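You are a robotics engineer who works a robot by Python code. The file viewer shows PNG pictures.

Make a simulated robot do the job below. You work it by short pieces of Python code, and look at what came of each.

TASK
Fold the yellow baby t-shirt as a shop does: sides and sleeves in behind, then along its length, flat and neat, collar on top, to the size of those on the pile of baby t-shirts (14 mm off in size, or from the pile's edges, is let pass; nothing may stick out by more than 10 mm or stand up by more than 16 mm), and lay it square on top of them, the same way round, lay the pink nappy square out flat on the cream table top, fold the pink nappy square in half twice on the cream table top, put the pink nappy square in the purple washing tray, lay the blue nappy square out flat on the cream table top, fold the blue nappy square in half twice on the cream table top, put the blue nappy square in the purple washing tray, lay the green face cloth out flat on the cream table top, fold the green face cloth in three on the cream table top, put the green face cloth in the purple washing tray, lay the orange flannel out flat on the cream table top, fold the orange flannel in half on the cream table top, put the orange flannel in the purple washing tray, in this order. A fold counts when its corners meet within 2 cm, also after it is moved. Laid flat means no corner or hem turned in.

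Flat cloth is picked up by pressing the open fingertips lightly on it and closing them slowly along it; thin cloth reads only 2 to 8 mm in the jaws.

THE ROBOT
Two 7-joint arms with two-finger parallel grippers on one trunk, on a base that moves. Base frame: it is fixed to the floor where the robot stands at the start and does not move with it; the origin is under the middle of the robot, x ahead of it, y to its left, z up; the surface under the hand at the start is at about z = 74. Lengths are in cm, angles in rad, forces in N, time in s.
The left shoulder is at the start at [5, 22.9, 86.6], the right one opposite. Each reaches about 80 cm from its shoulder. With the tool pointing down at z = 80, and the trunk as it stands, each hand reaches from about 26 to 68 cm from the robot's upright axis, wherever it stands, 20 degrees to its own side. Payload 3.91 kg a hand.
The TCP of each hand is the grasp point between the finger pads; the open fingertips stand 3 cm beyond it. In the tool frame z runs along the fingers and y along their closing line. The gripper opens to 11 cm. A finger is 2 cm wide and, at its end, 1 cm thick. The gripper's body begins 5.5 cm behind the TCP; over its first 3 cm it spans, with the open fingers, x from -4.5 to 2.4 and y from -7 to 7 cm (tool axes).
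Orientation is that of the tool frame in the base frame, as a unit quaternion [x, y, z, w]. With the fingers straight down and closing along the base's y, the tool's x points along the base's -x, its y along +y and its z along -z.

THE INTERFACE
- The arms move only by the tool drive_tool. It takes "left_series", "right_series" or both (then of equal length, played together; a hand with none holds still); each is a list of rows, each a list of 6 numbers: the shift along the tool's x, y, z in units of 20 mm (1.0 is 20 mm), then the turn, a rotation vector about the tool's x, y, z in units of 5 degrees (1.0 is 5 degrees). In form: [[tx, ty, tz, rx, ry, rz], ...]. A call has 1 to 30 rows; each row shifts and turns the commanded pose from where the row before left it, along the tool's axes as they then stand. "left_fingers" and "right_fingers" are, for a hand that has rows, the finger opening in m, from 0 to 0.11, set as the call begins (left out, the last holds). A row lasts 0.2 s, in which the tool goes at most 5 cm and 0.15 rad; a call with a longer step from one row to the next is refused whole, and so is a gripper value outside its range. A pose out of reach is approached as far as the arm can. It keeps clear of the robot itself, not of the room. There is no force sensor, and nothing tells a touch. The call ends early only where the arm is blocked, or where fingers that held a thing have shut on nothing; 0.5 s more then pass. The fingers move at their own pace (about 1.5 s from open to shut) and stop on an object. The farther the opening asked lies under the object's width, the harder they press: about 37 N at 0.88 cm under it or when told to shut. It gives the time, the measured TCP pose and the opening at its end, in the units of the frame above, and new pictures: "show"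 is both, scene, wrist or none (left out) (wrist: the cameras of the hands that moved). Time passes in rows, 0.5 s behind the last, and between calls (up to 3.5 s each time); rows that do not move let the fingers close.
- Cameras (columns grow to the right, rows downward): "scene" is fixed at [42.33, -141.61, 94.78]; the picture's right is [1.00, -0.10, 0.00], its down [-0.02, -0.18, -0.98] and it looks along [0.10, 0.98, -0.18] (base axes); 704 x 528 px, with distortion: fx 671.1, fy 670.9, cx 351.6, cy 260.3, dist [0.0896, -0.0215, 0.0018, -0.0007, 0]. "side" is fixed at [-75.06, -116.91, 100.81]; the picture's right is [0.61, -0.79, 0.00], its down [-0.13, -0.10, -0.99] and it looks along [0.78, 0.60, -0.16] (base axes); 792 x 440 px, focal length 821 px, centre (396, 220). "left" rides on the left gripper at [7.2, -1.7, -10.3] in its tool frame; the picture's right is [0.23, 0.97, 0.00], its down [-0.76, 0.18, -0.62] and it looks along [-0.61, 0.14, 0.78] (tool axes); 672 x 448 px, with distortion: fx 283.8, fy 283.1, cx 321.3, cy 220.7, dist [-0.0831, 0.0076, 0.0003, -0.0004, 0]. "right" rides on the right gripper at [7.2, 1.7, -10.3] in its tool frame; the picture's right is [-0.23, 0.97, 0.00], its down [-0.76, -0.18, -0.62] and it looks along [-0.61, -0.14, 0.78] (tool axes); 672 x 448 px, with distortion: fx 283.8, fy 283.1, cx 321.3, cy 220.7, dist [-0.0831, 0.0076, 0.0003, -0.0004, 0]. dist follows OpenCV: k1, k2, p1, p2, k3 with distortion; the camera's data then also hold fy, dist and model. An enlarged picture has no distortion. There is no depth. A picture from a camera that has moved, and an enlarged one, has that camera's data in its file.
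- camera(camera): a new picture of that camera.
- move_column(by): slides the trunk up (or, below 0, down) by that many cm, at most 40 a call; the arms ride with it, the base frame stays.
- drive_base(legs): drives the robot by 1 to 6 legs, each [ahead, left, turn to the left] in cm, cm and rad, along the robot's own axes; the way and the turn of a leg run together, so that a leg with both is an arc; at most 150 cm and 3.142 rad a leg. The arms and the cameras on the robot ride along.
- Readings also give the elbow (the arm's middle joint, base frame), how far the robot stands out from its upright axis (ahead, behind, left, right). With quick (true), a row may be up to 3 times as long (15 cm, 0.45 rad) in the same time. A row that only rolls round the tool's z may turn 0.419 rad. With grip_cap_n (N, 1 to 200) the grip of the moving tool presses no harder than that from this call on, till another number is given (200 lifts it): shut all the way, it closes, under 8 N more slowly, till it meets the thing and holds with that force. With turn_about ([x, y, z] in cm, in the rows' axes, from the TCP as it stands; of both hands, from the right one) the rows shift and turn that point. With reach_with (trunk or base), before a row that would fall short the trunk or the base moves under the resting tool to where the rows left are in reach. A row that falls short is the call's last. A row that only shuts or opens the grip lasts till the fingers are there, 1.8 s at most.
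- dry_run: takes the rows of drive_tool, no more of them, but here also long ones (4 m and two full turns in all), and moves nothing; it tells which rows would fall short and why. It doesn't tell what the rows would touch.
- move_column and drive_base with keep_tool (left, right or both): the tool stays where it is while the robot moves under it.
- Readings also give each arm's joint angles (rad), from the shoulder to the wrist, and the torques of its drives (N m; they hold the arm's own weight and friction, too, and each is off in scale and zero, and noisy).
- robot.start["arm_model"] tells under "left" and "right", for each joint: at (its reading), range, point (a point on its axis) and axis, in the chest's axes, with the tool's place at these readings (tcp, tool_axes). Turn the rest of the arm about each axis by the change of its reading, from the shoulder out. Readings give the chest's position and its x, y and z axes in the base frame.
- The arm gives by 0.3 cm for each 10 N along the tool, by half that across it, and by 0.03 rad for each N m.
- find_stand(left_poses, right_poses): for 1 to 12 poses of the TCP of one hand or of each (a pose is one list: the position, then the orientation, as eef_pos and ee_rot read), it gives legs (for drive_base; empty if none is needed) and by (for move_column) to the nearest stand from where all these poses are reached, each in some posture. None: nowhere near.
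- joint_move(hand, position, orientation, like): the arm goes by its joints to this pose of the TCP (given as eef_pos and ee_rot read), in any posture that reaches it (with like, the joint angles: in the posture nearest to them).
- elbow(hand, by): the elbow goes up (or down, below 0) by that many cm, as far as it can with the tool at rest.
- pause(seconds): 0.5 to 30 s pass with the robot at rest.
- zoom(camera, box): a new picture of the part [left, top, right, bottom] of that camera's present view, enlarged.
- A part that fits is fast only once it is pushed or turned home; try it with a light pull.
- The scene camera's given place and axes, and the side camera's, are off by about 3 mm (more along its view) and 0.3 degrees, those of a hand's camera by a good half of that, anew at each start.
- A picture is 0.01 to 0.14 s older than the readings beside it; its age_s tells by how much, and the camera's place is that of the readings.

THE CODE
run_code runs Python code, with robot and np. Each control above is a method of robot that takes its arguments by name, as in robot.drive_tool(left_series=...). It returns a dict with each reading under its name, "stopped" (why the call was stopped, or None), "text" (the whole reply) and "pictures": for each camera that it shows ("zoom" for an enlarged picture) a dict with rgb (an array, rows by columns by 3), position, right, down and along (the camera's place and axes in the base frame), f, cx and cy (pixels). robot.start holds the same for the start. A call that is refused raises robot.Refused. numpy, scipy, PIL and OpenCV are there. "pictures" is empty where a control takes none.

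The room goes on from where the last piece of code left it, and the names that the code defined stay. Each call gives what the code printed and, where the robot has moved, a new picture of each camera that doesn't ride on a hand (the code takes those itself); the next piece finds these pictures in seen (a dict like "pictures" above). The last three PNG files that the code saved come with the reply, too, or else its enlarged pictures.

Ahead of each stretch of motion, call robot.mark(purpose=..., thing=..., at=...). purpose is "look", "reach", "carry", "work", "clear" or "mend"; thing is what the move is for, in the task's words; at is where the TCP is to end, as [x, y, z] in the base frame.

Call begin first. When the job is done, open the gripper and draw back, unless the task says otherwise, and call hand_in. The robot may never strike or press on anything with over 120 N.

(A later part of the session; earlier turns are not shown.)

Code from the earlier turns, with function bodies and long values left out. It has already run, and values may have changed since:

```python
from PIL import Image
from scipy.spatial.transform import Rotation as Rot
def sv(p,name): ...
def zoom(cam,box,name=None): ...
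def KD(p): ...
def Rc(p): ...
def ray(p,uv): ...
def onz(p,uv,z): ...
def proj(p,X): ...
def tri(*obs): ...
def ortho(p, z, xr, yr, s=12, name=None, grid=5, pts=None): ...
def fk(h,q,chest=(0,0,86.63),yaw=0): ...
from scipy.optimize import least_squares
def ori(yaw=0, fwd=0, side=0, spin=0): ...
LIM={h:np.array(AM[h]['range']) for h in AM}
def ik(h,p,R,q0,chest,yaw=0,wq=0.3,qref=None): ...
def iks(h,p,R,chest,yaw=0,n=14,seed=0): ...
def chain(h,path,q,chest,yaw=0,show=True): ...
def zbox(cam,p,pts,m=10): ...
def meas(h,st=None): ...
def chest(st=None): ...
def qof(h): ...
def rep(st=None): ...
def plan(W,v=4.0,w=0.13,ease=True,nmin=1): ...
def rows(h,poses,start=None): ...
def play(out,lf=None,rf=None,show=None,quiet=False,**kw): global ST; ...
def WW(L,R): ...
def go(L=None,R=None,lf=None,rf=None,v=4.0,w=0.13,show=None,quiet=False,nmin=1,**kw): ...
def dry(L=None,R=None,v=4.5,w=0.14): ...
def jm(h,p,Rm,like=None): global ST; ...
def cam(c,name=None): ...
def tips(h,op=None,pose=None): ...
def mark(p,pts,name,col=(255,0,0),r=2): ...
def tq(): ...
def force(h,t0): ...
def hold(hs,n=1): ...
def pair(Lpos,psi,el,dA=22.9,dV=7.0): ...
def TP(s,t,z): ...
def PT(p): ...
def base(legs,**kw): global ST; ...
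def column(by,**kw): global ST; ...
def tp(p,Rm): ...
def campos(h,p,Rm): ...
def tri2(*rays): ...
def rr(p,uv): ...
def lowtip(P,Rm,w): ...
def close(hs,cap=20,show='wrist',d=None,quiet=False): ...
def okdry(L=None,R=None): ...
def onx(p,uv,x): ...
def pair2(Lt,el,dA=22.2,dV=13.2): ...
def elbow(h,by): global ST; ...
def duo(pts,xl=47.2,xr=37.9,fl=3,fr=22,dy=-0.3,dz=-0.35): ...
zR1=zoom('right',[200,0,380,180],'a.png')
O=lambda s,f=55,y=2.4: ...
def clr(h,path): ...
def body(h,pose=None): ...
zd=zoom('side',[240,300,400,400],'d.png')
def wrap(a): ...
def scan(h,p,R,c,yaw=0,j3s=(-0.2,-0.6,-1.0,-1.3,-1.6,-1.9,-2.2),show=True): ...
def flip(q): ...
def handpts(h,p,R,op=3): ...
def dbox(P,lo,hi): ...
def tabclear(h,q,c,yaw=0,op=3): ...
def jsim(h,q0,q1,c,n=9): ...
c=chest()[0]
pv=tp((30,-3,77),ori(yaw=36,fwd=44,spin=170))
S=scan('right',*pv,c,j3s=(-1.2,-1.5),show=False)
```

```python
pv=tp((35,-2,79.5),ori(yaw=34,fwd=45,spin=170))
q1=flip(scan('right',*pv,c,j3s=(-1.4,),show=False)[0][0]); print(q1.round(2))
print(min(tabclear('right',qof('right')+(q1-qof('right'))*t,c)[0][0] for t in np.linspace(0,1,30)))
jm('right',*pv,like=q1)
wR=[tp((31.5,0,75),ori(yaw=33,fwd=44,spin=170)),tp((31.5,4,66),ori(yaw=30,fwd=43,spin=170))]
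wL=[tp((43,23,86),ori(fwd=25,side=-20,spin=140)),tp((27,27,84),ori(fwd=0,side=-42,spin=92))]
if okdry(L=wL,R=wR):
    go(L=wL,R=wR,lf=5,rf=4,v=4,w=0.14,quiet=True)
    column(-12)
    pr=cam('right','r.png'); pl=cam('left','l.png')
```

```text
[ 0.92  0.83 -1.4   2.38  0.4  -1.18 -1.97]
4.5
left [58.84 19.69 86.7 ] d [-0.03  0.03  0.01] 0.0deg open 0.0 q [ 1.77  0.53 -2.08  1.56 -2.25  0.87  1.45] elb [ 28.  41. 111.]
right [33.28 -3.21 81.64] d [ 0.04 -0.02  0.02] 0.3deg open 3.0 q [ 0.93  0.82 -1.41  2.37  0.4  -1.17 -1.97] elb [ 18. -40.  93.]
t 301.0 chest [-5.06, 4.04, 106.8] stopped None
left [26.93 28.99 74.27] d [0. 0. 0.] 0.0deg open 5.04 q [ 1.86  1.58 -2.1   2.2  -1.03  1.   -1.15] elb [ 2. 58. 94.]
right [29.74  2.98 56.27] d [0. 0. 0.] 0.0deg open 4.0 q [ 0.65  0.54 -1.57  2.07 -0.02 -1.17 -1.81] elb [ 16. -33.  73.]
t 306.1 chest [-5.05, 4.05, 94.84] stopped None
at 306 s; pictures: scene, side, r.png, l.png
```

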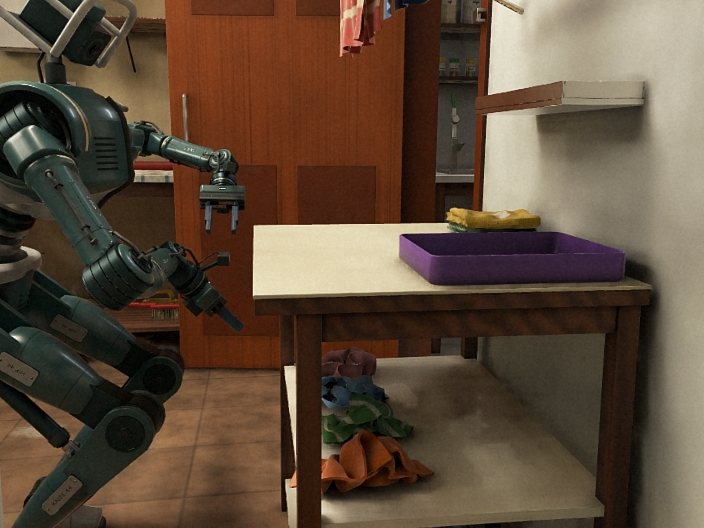

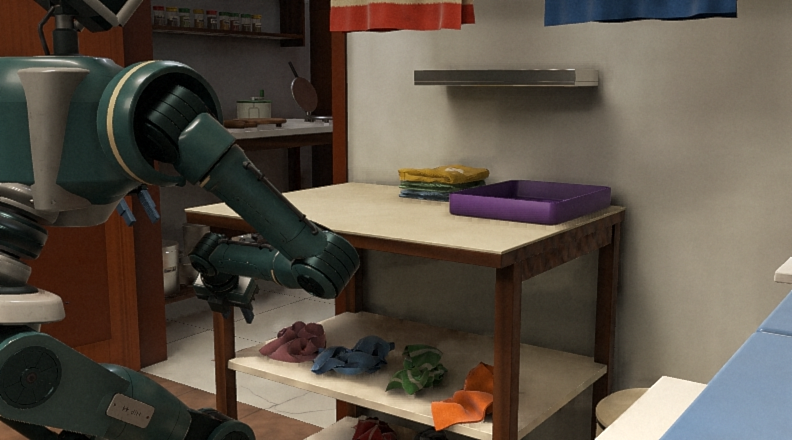

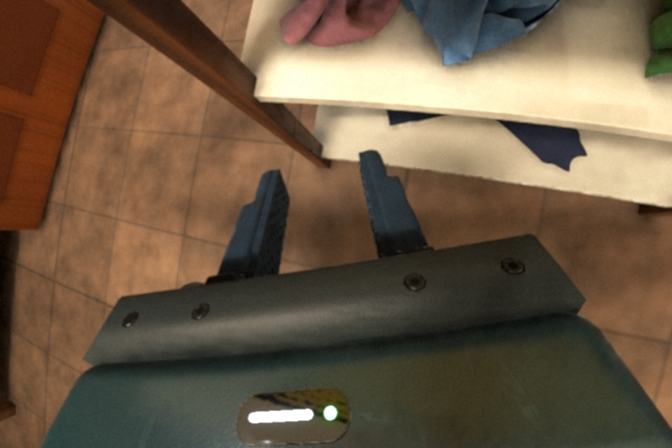

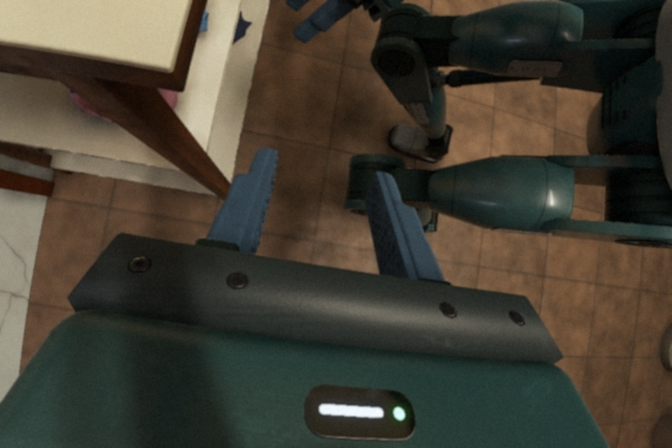

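```python
pk1=zoom('right',[260,0,420,100],'a.png')
wR=[tp((40,9.5,48.5),ori(yaw=27,fwd=55,spin=175))]
if okdry(R=wR):
    go(R=wR,v=3.5)
    pk2=cam('right','r.png')
    pk2z=zoom('right',zbox('right',pk2,np.array([[44,20,40],[44,2,40],[63,20,44],[63,2,44]]),0),'b.png')
    print(tabclear('right',qof('right'),*chest())[0])
```

```text
left [26.93 28.98 74.22] d [ 0.   -0.01 -0.05] 0.2deg open 5.04 q [ 1.86  1.58 -2.1   2.2  -1.03  1.   -1.16] elb [ 2. 58. 94.]
right [37.86  8.41 50.16] d [ 0.05  0.03 -0.06] 0.5deg open 4.0 q [ 0.61  0.3  -1.56  1.56 -0.34 -0.88 -1.67] elb [ 17. -26.  70.]
t 307.6 chest [-5.06, 4.05, 94.84] stopped None
[np.float64(6.5), np.float64(4.3), np.float64(6.2), np.float64(26.5), np.float64(7.8)]
at 308 s; pictures: scene, side, a.png, r.png, b.png
```

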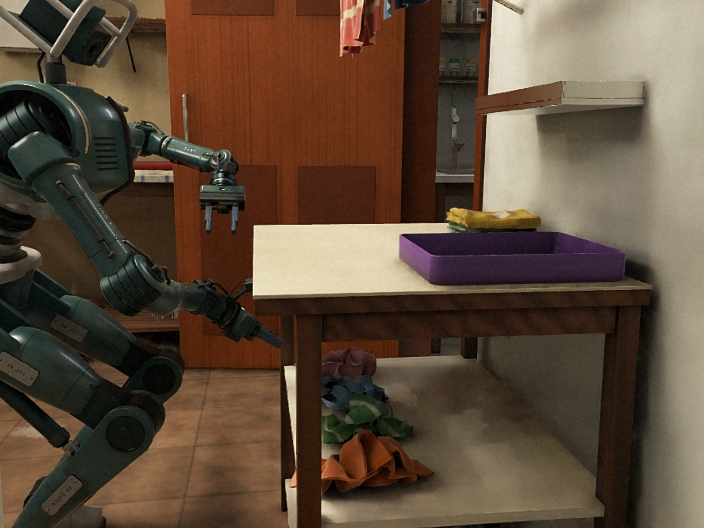

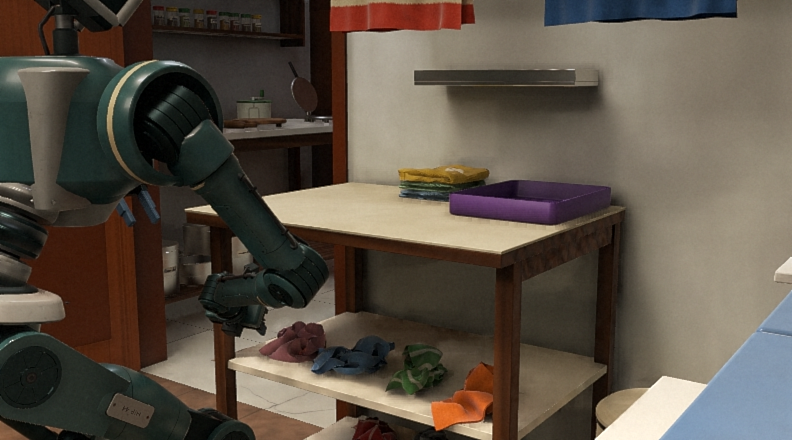

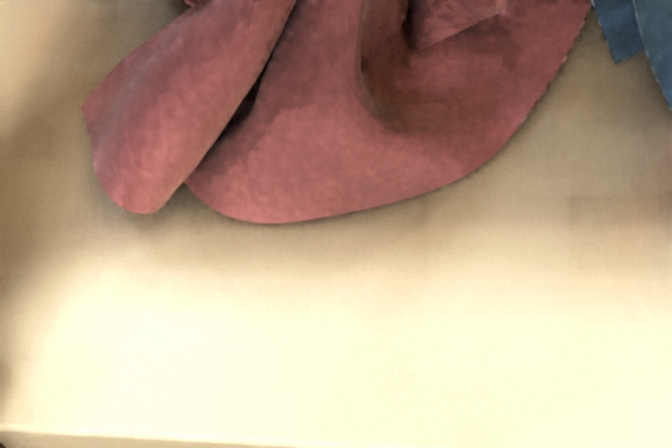

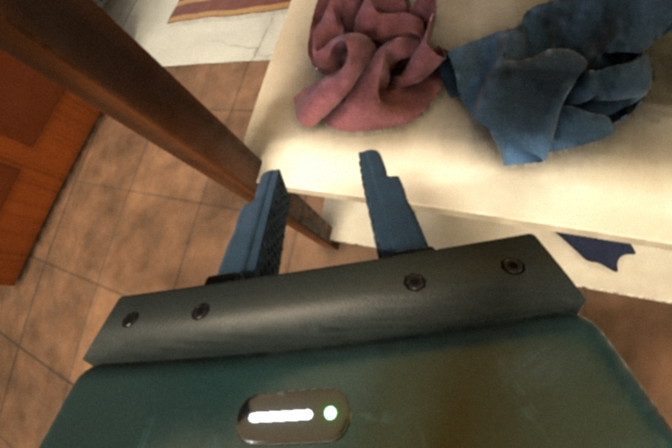

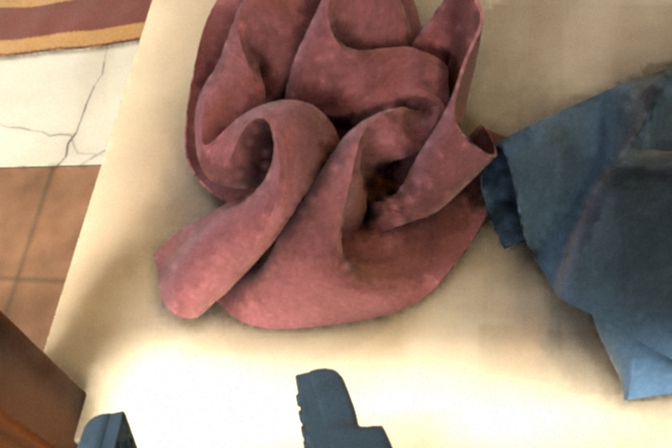

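```python
print(tri((zR1,(447,91.4)),(pk1,(82,108)),(pk2z,(154,254)),(zd,(128,222))))
print(tri((zR1,(447,91.4)),(pk1,(82,108)),(pk2z,(154,254))))
print('nose',tri((pk1,(140,213)),(pk2z,(186,318)),(zR1,(423,62))))
z1=zoom('side',[250,335,290,365],'d.png')
z2=zoom('right',[280,70,350,135],'a.png')
ortho(pk2,41,(42,64),(0,22),s=30,name='b.png',grid=2);
```

```text
(array([50.08, 17.59, 40.58]), [0.44, 0.43, 0.27, 0.54])
(array([48.97, 16.27, 42.44]), [0.43, 0.34, 0.08])
nose (array([43.89, 11.86, 46.57]), [0.53, 0.07, 0.5])
at 308 s; pictures: d.png, a.png, b.png
```

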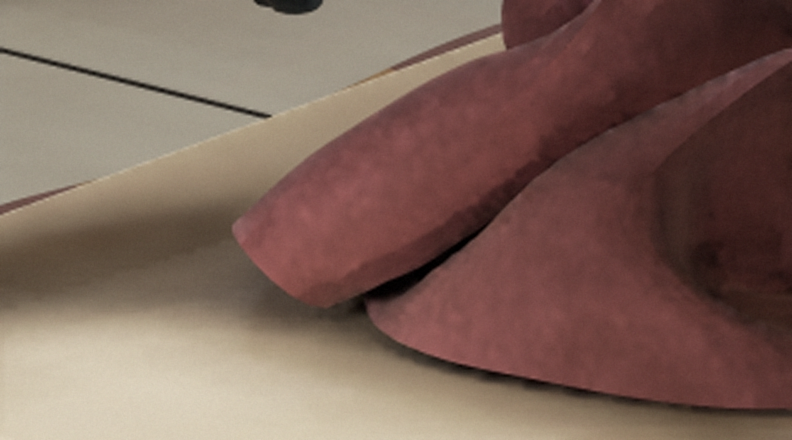

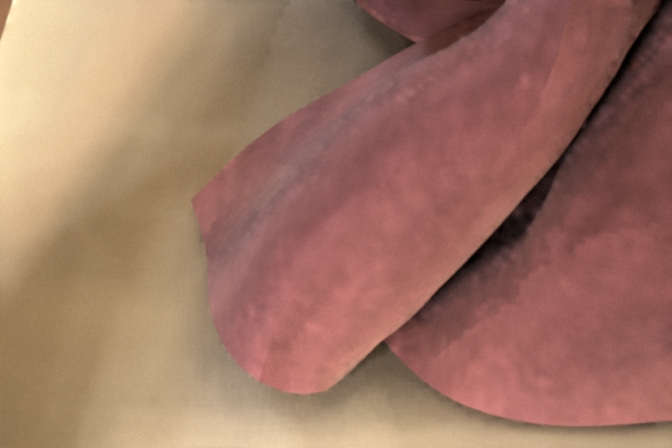

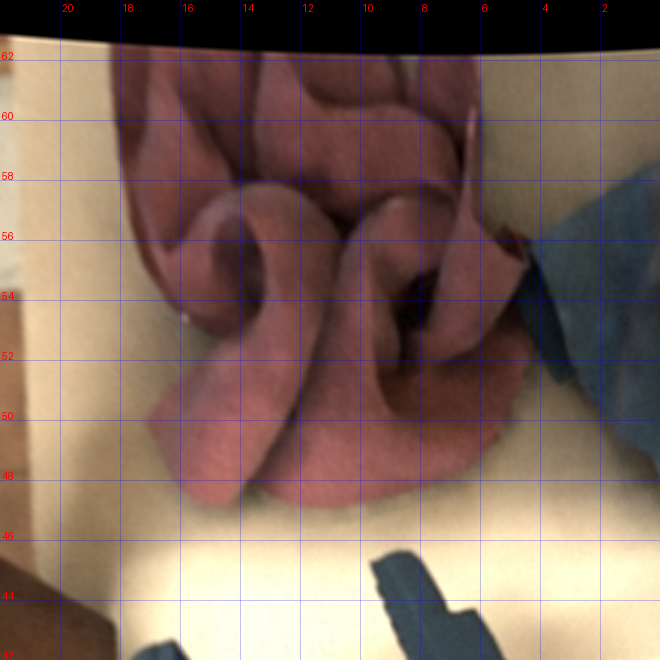

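```python
pk0=pr
print('shelf corner',tri((pk0,(255,95)),(pk2,(261,163)),(seen['side'],(229,361))))
print('blue corner',tri((pk0,(445,64)),(pk2,(505,164)),(zR1,(222,172))))
print('pink corner',tri((pk1,(82,108)),(z2,(192,202)),(z1,(233,230))), onz(z2,(192,202),41.0),onz(z2,(192,202),40.3))
Rp=ori(yaw=24,fwd=48,spin=205); print(Rp.round(2))
Rp2=ori(yaw=24,fwd=48,spin=155); print(Rp2.round(2))
```

```text
shelf corner (array([42.31, 19.01, 39.66]), [0.87, 1.15, 0.56])
blue corner (array([45.92, -1.32, 41.11]), [0.3, 0.18, 0.13])
pink corner (array([49.8 , 17.34, 40.65]), [0.34, 0.25, 0.55]) [49.83794545 17.10645495 41.        ] [50.33256563 17.53839363 40.3       ]
[[ 0.38  0.63  0.68]
 [ 0.63 -0.71  0.3 ]
 [ 0.67  0.31 -0.67]]
[[ 0.73  0.11  0.68]
 [-0.14 -0.94  0.3 ]
 [ 0.67 -0.31 -0.67]]
at 308 s; pictures: none, as the robot has not moved
```

```python
def tabclear(h,q,c,yaw=0,op=3):
    p,R,pts,_=fk(h,q,c,yaw); H=handpts(h,p,R,op)
    arm=np.array([pts[3]+(pts[5]-pts[3])*t for t in np.linspace(0,1,8)]+[pts[5]+(p-pts[5])*t for t in (0.25,0.45)])
    sh=lambda P: P+np.c_[0.042*P[:,1],np.zeros(len(P)),np.zeros(len(P))]
    B=[((35.9,-52,71),(96,25,74)),((40.5,-48,66),(92,22,71)),((39.5,18.1,0),(44.3,23,71)),((39.5,-49.5,0),(44.3,-44.5,71)),((41.5,-47,37),(92,20,39.7))]
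    return [round(float(min(dbox(sh(H),*b),dbox(sh(arm),*b)-4.5)),1) for b in B],p,R
def chk(h,path,op=3):
    c,y=chest()
    for (qq,pts,p,R) in chain(h,path,qof(h),c,y,show=False): print(qq.round(2),'elb',pts[3].round(0),'wr',pts[5].round(0),tabclear(h,qq,c,y,op)[0])
def low(p,R):  # pose whose lowest fingertip edge is at p (closing line level)
    s=np.sign(R[2,0]) if abs(R[2,0])>1e-6 else 0
    return tp(np.array(p,float)+s*R[:,0],R)
Rp=ori(yaw=43,fwd=46,spin=180)
wR=[low((46.0,12.3,45.8),ori(yaw=40,fwd=49,spin=179)),low((49.3,15.7,43.6),Rp),low((49.7,16.15,40.35),Rp)]
chk('right',wR)
if okdry(R=wR):
    go(R=wR,rf=3.4,v=[3,2,1.2])
    pr=cam('right','r.png'); z2=zoom('right',[230,90,430,230],'a.png'); z1=zoom('side',[240,315,310,370],'d.png')
```

```text
[ 0.87  0.17 -1.72  1.21  0.09 -0.51 -1.95] elb [ 23. -22.  75.] wr [34.  2. 61.] [3.6, 2.5, 3.2, 23.8, 6.1]
[ 0.94 -0.06 -1.84  0.81  0.42 -0.31 -2.17] elb [ 24. -15.  76.] wr [38.  5. 60.] [1.2, 1.3, 0.0, 29.0, 3.9]
[ 0.88 -0.2  -1.91  0.5   0.59 -0.15 -2.3 ] elb [ 22. -11.  75.] wr [39.  6. 56.] [3.2, 3.3, 0.0, 33.4, 0.7]
left [26.94 28.97 74.22] d [ 0.01 -0.02 -0.05] 0.2deg open 5.04 q [ 1.86  1.58 -2.1   2.2  -1.03  1.   -1.16] elb [ 2. 58. 94.]
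right [48.7  15.1  43.14] d [ 0.07 -0.05 -0.01] 0.3deg open 3.39 q [ 0.9  -0.21 -2.02  0.5   0.52 -0.14 -2.12] elb [ 23. -11.  76.]
t 309.8 chest [-5.06, 4.04, 94.84] stopped None
at 310 s; pictures: scene, side, r.png, a.png, d.png
```

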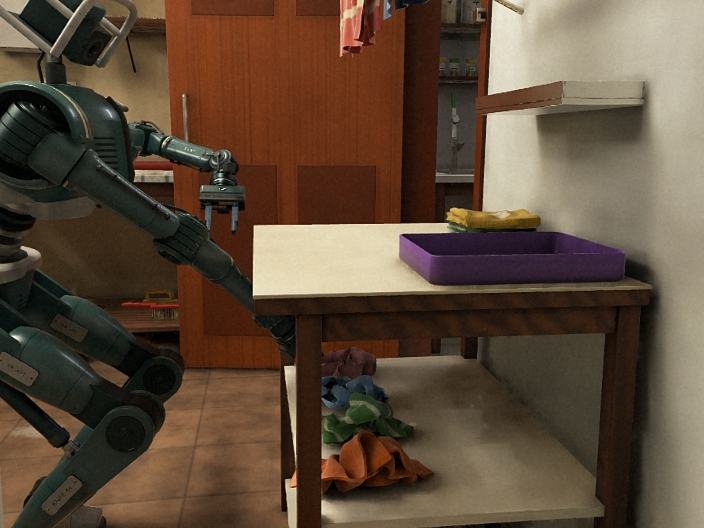

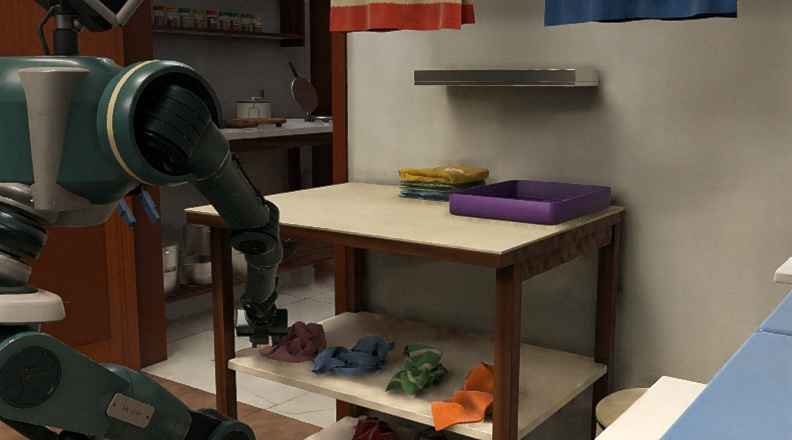

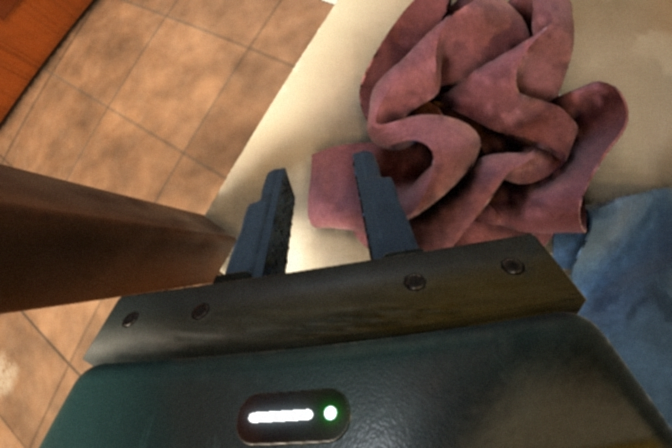

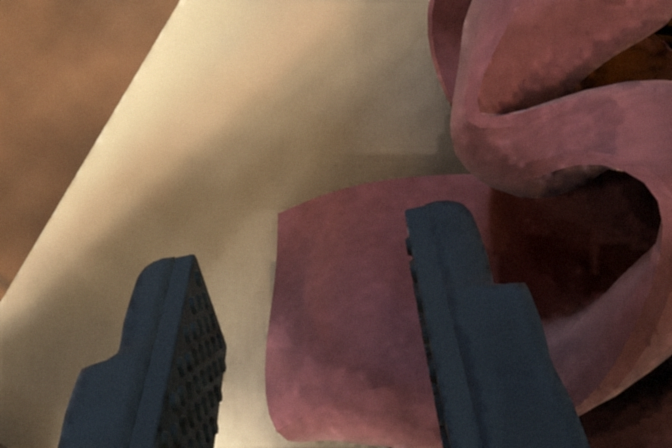

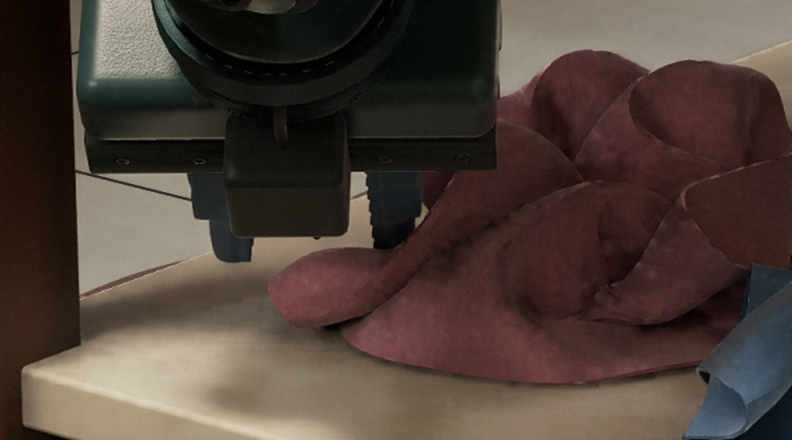

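```python
close(['right'],cap=20,d={'right':(0.45,-0.25,-0.5)})
pr=cam('right','r.png'); z2=zoom('right',[230,90,430,230],'a.png'); z1=zoom('side',[240,315,310,370],'d.png')
```

```text
left [26.94 28.98 74.22] d [ 0.01 -0.01 -0.05] 0.2deg open 5.04 q [ 1.86  1.58 -2.1   2.2  -1.03  1.   -1.16] elb [ 2. 58. 94.]
right [49.1  14.87 42.65] d [ 0.02 -0.03 -0.  ] 0.3deg open 0.0 q [ 0.91 -0.27 -2.18  0.39  0.68 -0.06 -2.11] elb [22. -9. 76.]
t 311.6 chest [-5.06, 4.05, 94.84] stopped None
at 312 s; pictures: scene, side, r.png, a.png, d.png
```

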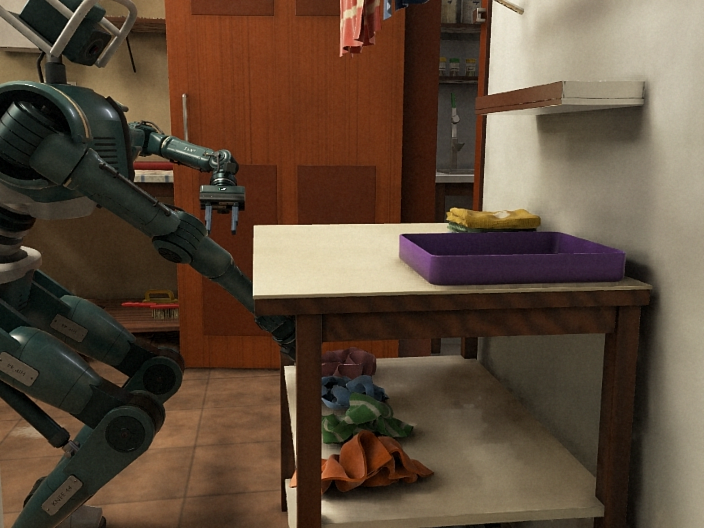

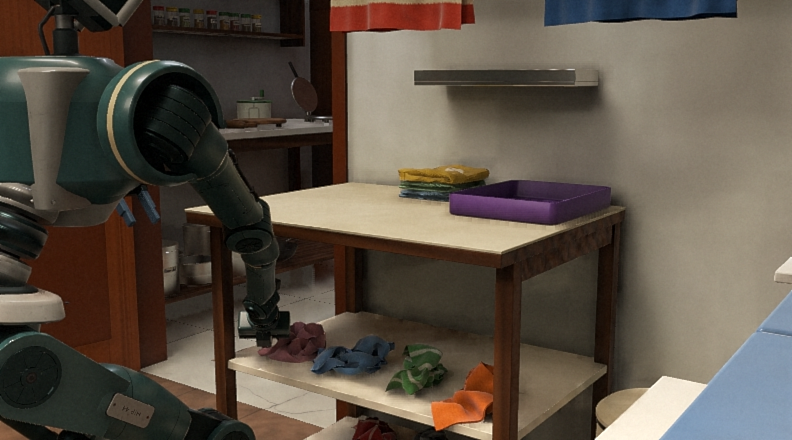

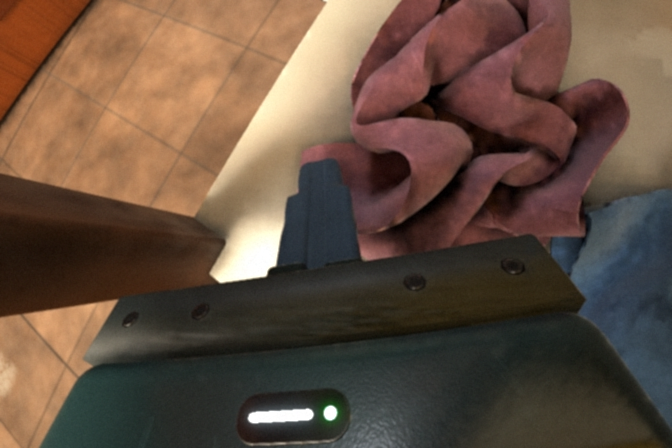

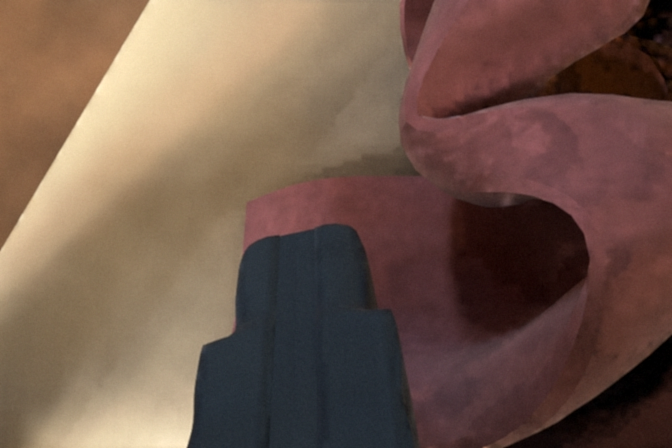

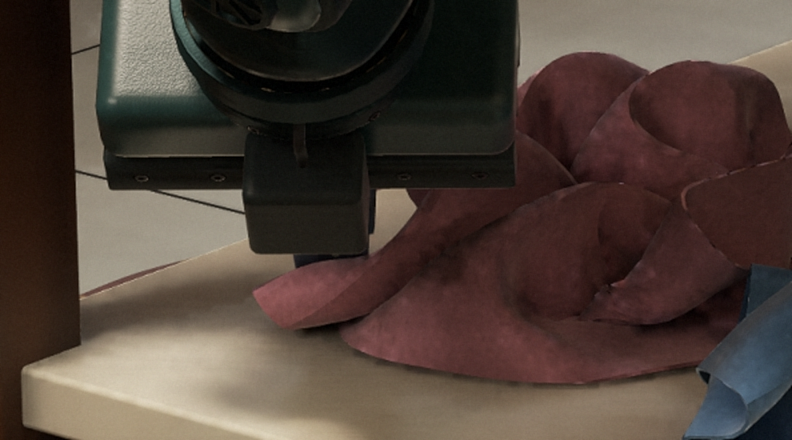

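```python
pk3=pr
zj=zoom('right',[170,190,280,290],'a.png')
Image.fromarray(pk2['rgb'][120:220,210:330]).resize((720,600),Image.LANCZOS).save('b.png')
Image.fromarray(pk0['rgb'][40:140,200:320]).resize((720,600),Image.LANCZOS).save('c.png')
print(pk3['position'],pk2['position'],pk0['position'])
print(tri((pk3,(226,240)),(pk2,(261,162))), tri((pk3,(226,240)),(z1,(80,345))))
print(proj(z1,tips('right')).round(0))
```

```text
[48.54 11.87 55.01] [35.07  4.21 61.9 ] [29.51 -0.66 68.48]
(array([44.24, 20.04, 38.07]), [0.08, 0.08]) (array([44.41, 19.57, 39.59]), [0.37, 0.37])
[[333. 315.]
 [304. 316.]
 [334. 251.]
 [306. 252.]
 [333. 315.]
 [361. 314.]
 [334. 251.]
 [362. 251.]]
at 312 s; pictures: a.png, b.png, c.png
```

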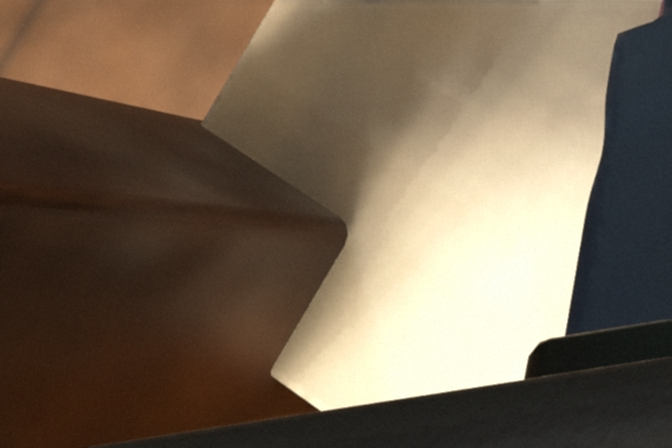

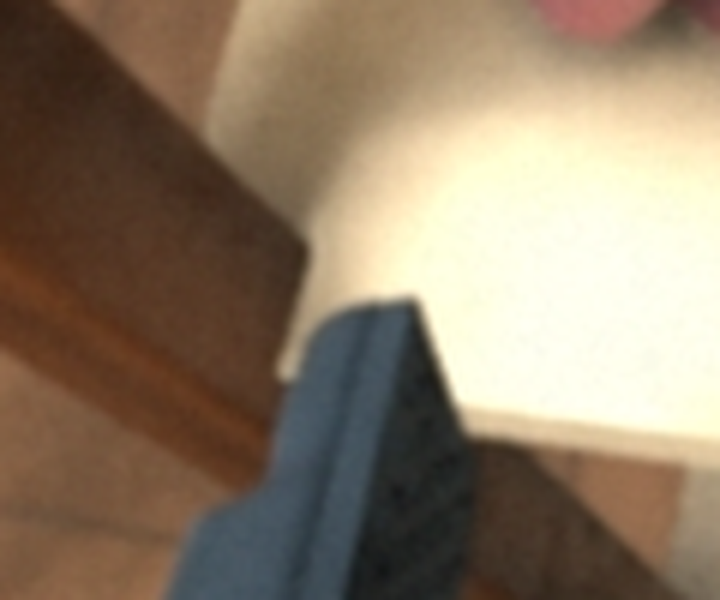

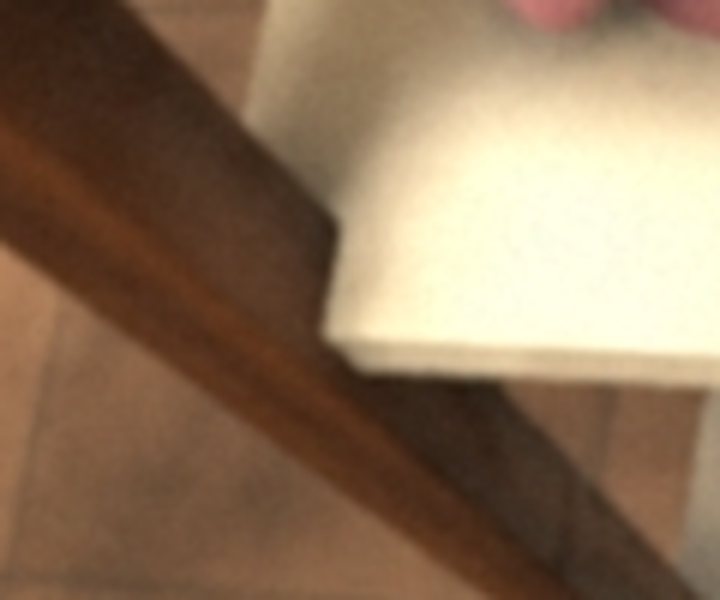

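```python
print(tri((zj,(346,232)),(pk2,(261.0,160.7)),(pk0,(255.7,77.5))))
print(tri((zj,(272,375)),(pk2,(256.0,182.0)),(pk0,(253.3,95.3))))
for zz in (38.3,38.8,39.3): print(zz,onz(z2,(247,203),zz).round(2),onz(z2,(232,335),zz).round(2),onz(z2,(330,177),zz).round(2))
print(tips('right').round(2)[[0,2]], meas('right')[1].round(2))
```

```text
(array([44.2 , 19.83, 38.4 ]), [0.11, 0.11, 0.04])
(array([41.91, 19.58, 38.41]), [0.11, 0.12, 0.04])
38.3 [51.68 18.8  38.3 ] [49.26 17.54 38.3 ] [52.98 17.62 38.3 ]
38.8 [51.59 18.59 38.8 ] [49.24 17.37 38.8 ] [52.85 17.45 38.8 ]
39.3 [51.49 18.39 39.3 ] [49.22 17.2  39.3 ] [52.71 17.28 39.3 ]
[[50.17 15.87 39.85]
 [51.2  16.81 41.29]] [[ 0.51  0.68  0.53]
 [ 0.47 -0.73  0.49]
 [ 0.72 -0.   -0.69]]
at 312 s; pictures: none, as the robot has not moved
```

```python
robot.mark(purpose='mend',thing='pink nappy square',at=[50.3,16.2,41.3])
column(-4,keep_tool='right')
def tabclear(h,q,c,yaw=0,op=3):
    p,R,pts,_=fk(h,q,c,yaw); H=handpts(h,p,R,op)
    arm=np.array([pts[3]+(pts[5]-pts[3])*t for t in np.linspace(0,1,8)]+[pts[5]+(p-pts[5])*t for t in (0.25,0.45)])
    sh=lambda P: P+np.c_[0.042*P[:,1],np.zeros(len(P)),np.zeros(len(P))]
    B=[((35.9,-52,71),(96,25,74)),((40.5,-48,66),(92,22,71)),((40.2,19.5,0),(45.0,24,71)),((40.2,-49.5,0),(45.0,-44.5,71)),((42,-47,36),(92,22,38.4))]
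    return [round(float(min(dbox(sh(H),*b),dbox(sh(arm),*b)-4.3)),1) for b in B],p,R
def handpts(h,p,R,op=3):
    sy=-1.7 if h=='left' else 1.7; hw=max(5.7,op/2+1.6)
    loc=[[sx,s*(op/2+1),3] for sx in (-1,1) for s in (-1,1)]+[[sx,s*hw,sz] for sx in (-2.5,0,2.4) for s in (-1,1) for sz in (-5.5,-8,-10)]+[[-4.5,s*1.8,sz] for s in (-1,1) for sz in (-7,-11)]+[[7.2+a,sy+b,-10.3+c] for a in (-1.8,1.8) for b in (-1.8,1.8) for c in (-1.8,1.8)]
    return np.array([p+R@np.array(l) for l in loc])
def chk(h,path,op=3,show=True):
    c,y=chest(); m=99
    for (qq,pts,p,R) in chain(h,path,qof(h),c,y,show=False):
        d=tabclear(h,qq,c,y,op)[0]; m=min(m,*d[:4])
        if show: print(qq.round(2),'elb',pts[3].round(0),'wr',pts[5].round(0),d)
    return m
Rp=ori(yaw=47,fwd=45,spin=180)
wR=[low((50.7,16.5,40.9),ori(yaw=45,fwd=45.5,spin=180)),low((51.15,17.15,40.2),Rp),low((51.25,17.25,38.55),Rp)]
if chk('right',wR)>0.8 and okdry(R=wR):
    go(R=wR,rf=3.4,v=[0.7,0.6,0.8],grip_cap_n=200)
    pr=cam('right','r.png'); z2=zoom('right',[230,90,430,230],'a.png'); z1=zoom('side',[240,315,310,370],'d.png')
```

```text
left [26.92 28.98 70.22] d [0. 0. 0.] 0.0deg open 5.04 q [ 1.91  1.58 -2.15  2.2  -1.03  1.   -1.16] elb [ 2. 58. 90.]
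right [49.2  14.79 42.64] d [0. 0. 0.] 0.0deg open 0.0 q [ 0.98 -0.1  -1.93  0.76  0.47 -0.27 -2.11] elb [ 25. -14.  73.]
t 313.0 chest [-5.07, 4.06, 90.85] stopped None
[ 1.01 -0.11 -1.94  0.75  0.67 -0.26 -2.31] elb [ 25. -14.  74.] wr [40.  6. 57.] [1.9, 1.9, 1.6, 30.0, 2.5]
[ 1.03 -0.19 -2.08  0.61  1.03 -0.16 -2.54] elb [ 25. -12.  75.] wr [41.  6. 56.] [1.6, 1.6, 1.1, 32.1, 1.8]
[ 0.98 -0.25 -2.12  0.47  1.43 -0.11 -2.93] elb [ 24. -10.  74.] wr [41.  6. 55.] [3.0, 3.0, 1.1, 34.2, 0.2]
left [26.9  28.98 70.23] d [-0.02  0.    0.01] 0.2deg open 5.04 q [ 1.91  1.58 -2.14  2.2  -1.03  1.   -1.16] elb [ 2. 58. 90.]
right [50.13 16.4  41.62] d [-0.16  0.18  0.24] 0.5deg open 3.39 q [ 1.   -0.26 -2.19  0.46  1.57 -0.09 -3.  ] elb [ 24. -10.  74.]
t 314.8 chest [-5.09, 4.05, 90.81] stopped None
at 315 s; pictures: scene, side, r.png, a.png, d.png
```

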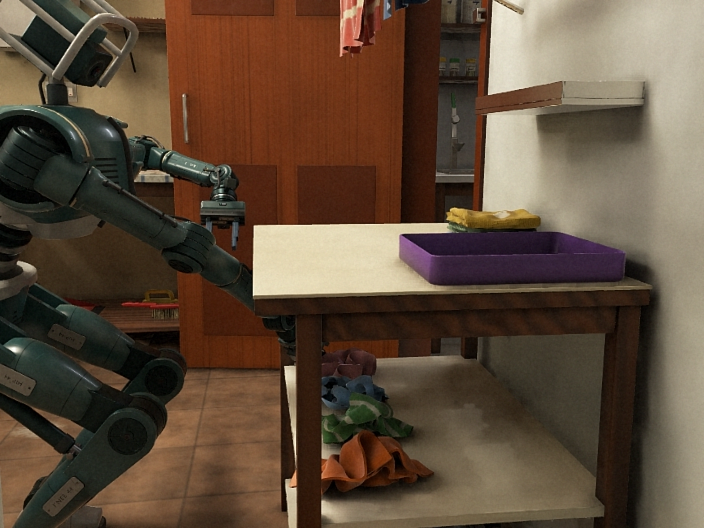

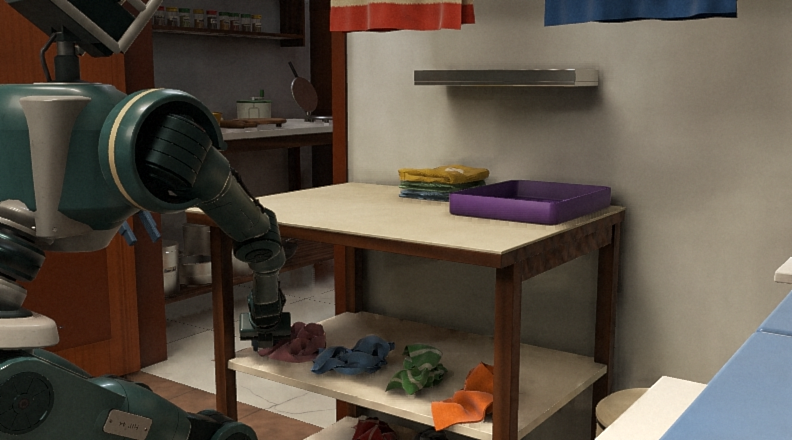

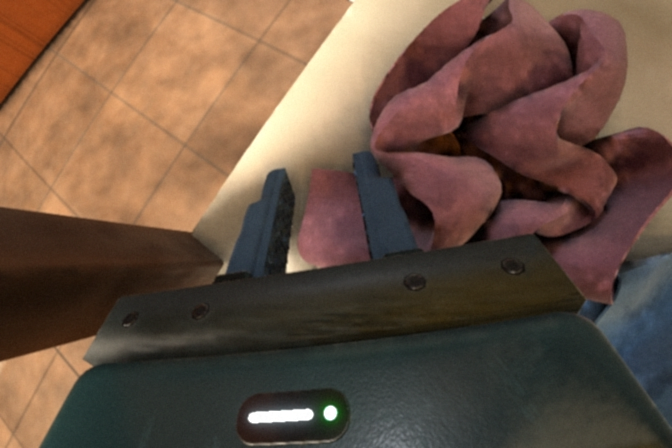

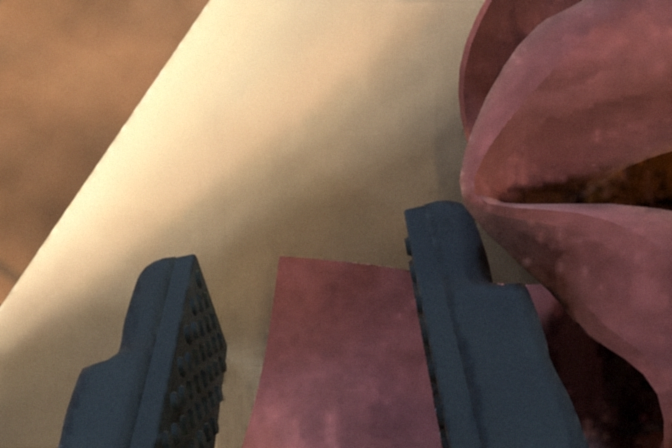

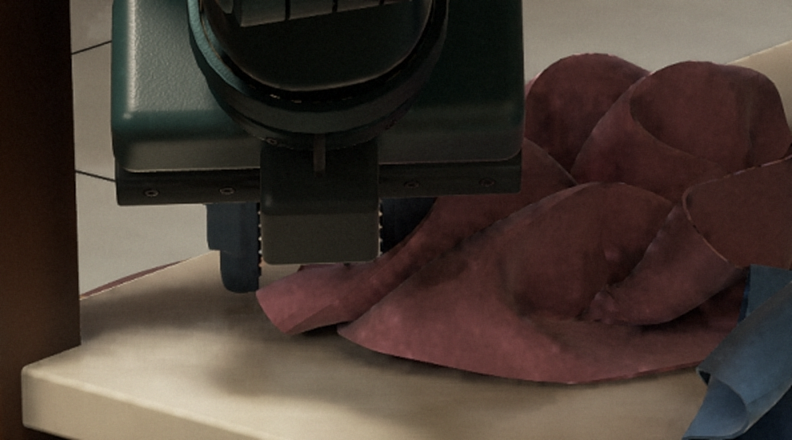

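```python
pose=low((51.3,16.95,38.4),ori(yaw=44.5,fwd=46,spin=180))
out=plan({'right':[pose]},0.2,0.015,ease=False,nmin=7)
play(out,rf=0,grip_cap_n=20)
pr=cam('right','r.png'); z2=zoom('right',[230,90,430,230],'a.png'); z1=zoom('side',[240,315,310,370],'d.png')
```

```text
left [26.89 28.97 70.23] d [-0.03 -0.01  0.01] 0.2deg open 5.04 q [ 1.91  1.58 -2.14  2.2  -1.03  1.   -1.15] elb [ 2. 58. 90.]
right [50.55 16.03 41.56] d [0.29 0.11 0.36] 0.7deg open 0.22 q [ 0.96 -0.24 -2.06  0.47  1.08 -0.11 -2.62] elb [ 24. -10.  73.]
t 316.9 chest [-5.1, 4.02, 90.77] stopped None
at 317 s; pictures: scene, side, r.png, a.png, d.png
```

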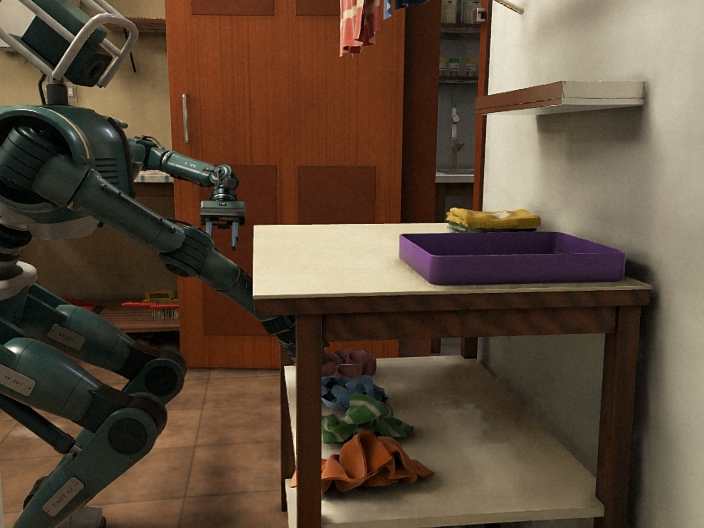

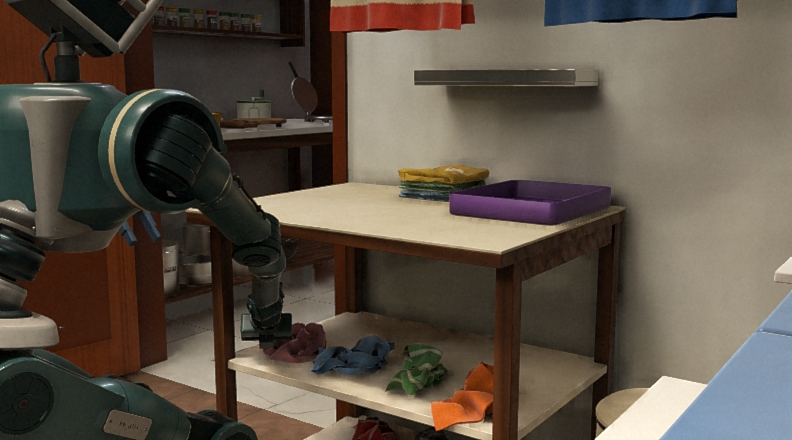

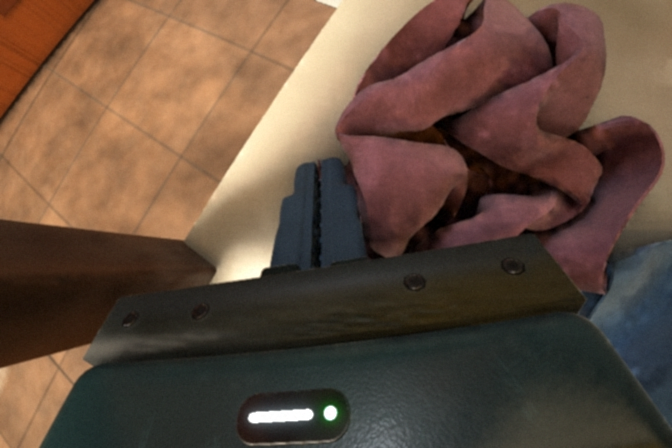

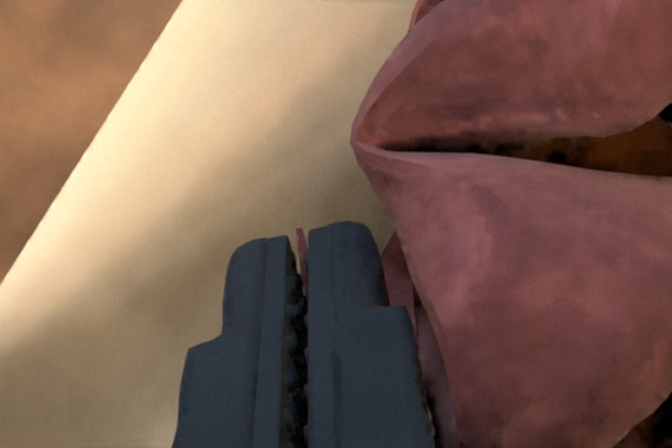

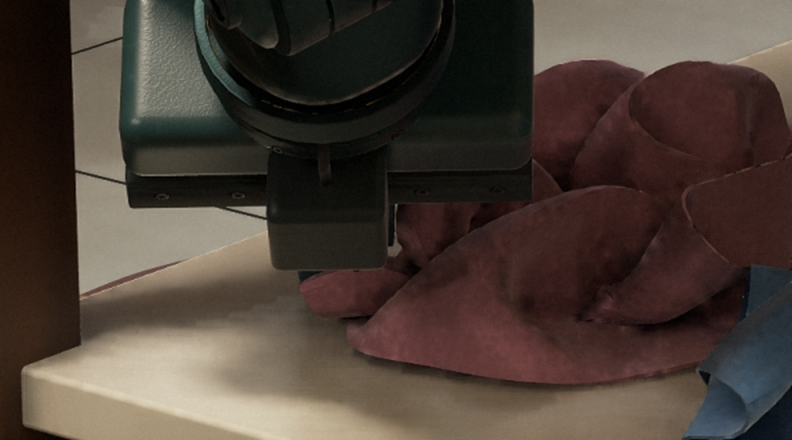

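```python
wR=[tp((49.3,14.8,43),ori(yaw=41,fwd=47,spin=178)),tp((41,12,50),ori(yaw=32,fwd=48,spin=172)),tp((31.5,9.5,60),ori(yaw=24,fwd=40,spin=160)),tp((29.5,5,75),ori(yaw=10,fwd=25,side=-5,spin=130)),tp((29.5,0,90),ori(fwd=8,side=-15,spin=90))]
if chk('right',wR,0.3)>1.5 and okdry(R=wR):
    robot.mark(purpose='carry',thing='pink nappy square',at=list(wR[-1][0]))
    go(R=wR,v=[2,3,3.2,3.2,3],w=0.13)
    zs=zoom('scene',[130,130,330,400],'s.png'); zd=zoom('side',[80,120,330,400],'d.png'); pl=cam('left','l.png')
```

```text
[ 0.93  0.06 -1.71  1.04  0.32 -0.46 -2.12] elb [ 24. -19.  72.] wr [37.  4. 58.] [3.9, 3.6, 3.4, 26.1, 3.8]
[ 0.81  0.28 -1.58  1.67  0.06 -0.98 -1.84] elb [ 22. -26.  70.] wr [27.  3. 65.] [4.3, 1.5, 6.2, 22.9, 10.8]
[ 1.01  0.27 -1.63  2.15  0.31 -1.57 -1.4 ] elb [ 25. -25.  74.] wr [19.  4. 77.] [3.4, 8.3, 11.7, 20.8, 23.4]
[ 1.91  0.19 -1.67  2.18  1.42 -1.53 -0.47] elb [ 29. -23. 101.] wr [20.  5. 95.] [5.1, 10.5, 17.1, 34.5, 38.5]
[ 2.43  0.21 -1.79  1.77  2.21 -1.66 -0.18] elb [ 20. -24. 114.] wr [ 26.   6. 111.] [16.7, 21.3, 28.1, 47.8, 52.7]
at 317 s; pictures: none, as the robot has not moved
```

```python
wR=[tp((49.3,14.8,42.8),ori(yaw=41,fwd=47,spin=178)),tp((39.5,12,48),ori(yaw=32,fwd=48,spin=172)),tp((30.5,8.5,58),ori(yaw=24,fwd=38,spin=158)),tp((29,2,73),ori(yaw=10,fwd=22,side=0,spin=126)),tp((29.5,-4,88),ori(fwd=8,side=-8,spin=90))]
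if chk('right',wR,0.3)>2 and okdry(R=wR):
    robot.mark(purpose='carry',thing='pink nappy square',at=list(wR[-1][0]))
    go(R=wR,v=[2,3,3.2,3.2,3],w=0.13)
    zs=zoom('scene',[130,130,330,400],'s.png'); zd=zoom('side',[80,120,330,400],'d.png'); pl=cam('left','l.png')
```

```text
[ 0.92  0.06 -1.71  1.03  0.32 -0.45 -2.13] elb [ 24. -19.  72.] wr [37.  4. 58.] [4.0, 3.8, 3.4, 26.2, 3.6]
[ 0.75  0.28 -1.58  1.65 -0.01 -0.97 -1.83] elb [ 20. -26.  68.] wr [26.  3. 63.] [6.3, 3.4, 6.2, 24.0, 9.0]
[ 0.9   0.3  -1.6   2.15  0.26 -1.57 -1.44] elb [ 23. -26.  72.] wr [18.  3. 75.] [4.0, 8.6, 13.1, 21.3, 22.2]
[ 1.76  0.36 -1.63  2.29  1.34 -1.53 -0.44] elb [ 29. -28.  96.] wr [21.  1. 93.] [5.4, 10.3, 19.5, 28.4, 36.9]
[ 2.34  0.43 -1.74  1.96  2.12 -1.61 -0.15] elb [ 20. -30. 111.] wr [ 26.  -1. 110.] [15.0, 19.7, 29.8, 42.8, 50.9]
left [26.92 28.98 70.18] d [ 0.    0.   -0.04] 0.0deg open 5.04 q [ 1.91  1.58 -2.15  2.2  -1.03  1.   -1.16] elb [ 2. 58. 90.]
right [29.18 -3.68 90.95] d [ 0.1  -0.09  0.01] 0.5deg open 0.22 q [ 1.93  0.42 -1.3   1.96  1.91 -1.95  0.  ] elb [ 27. -30. 102.]
t 322.3 chest [-5.05, 4.03, 90.79] stopped None
at 324 s; pictures: scene, side, s.png, d.png, l.png
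```

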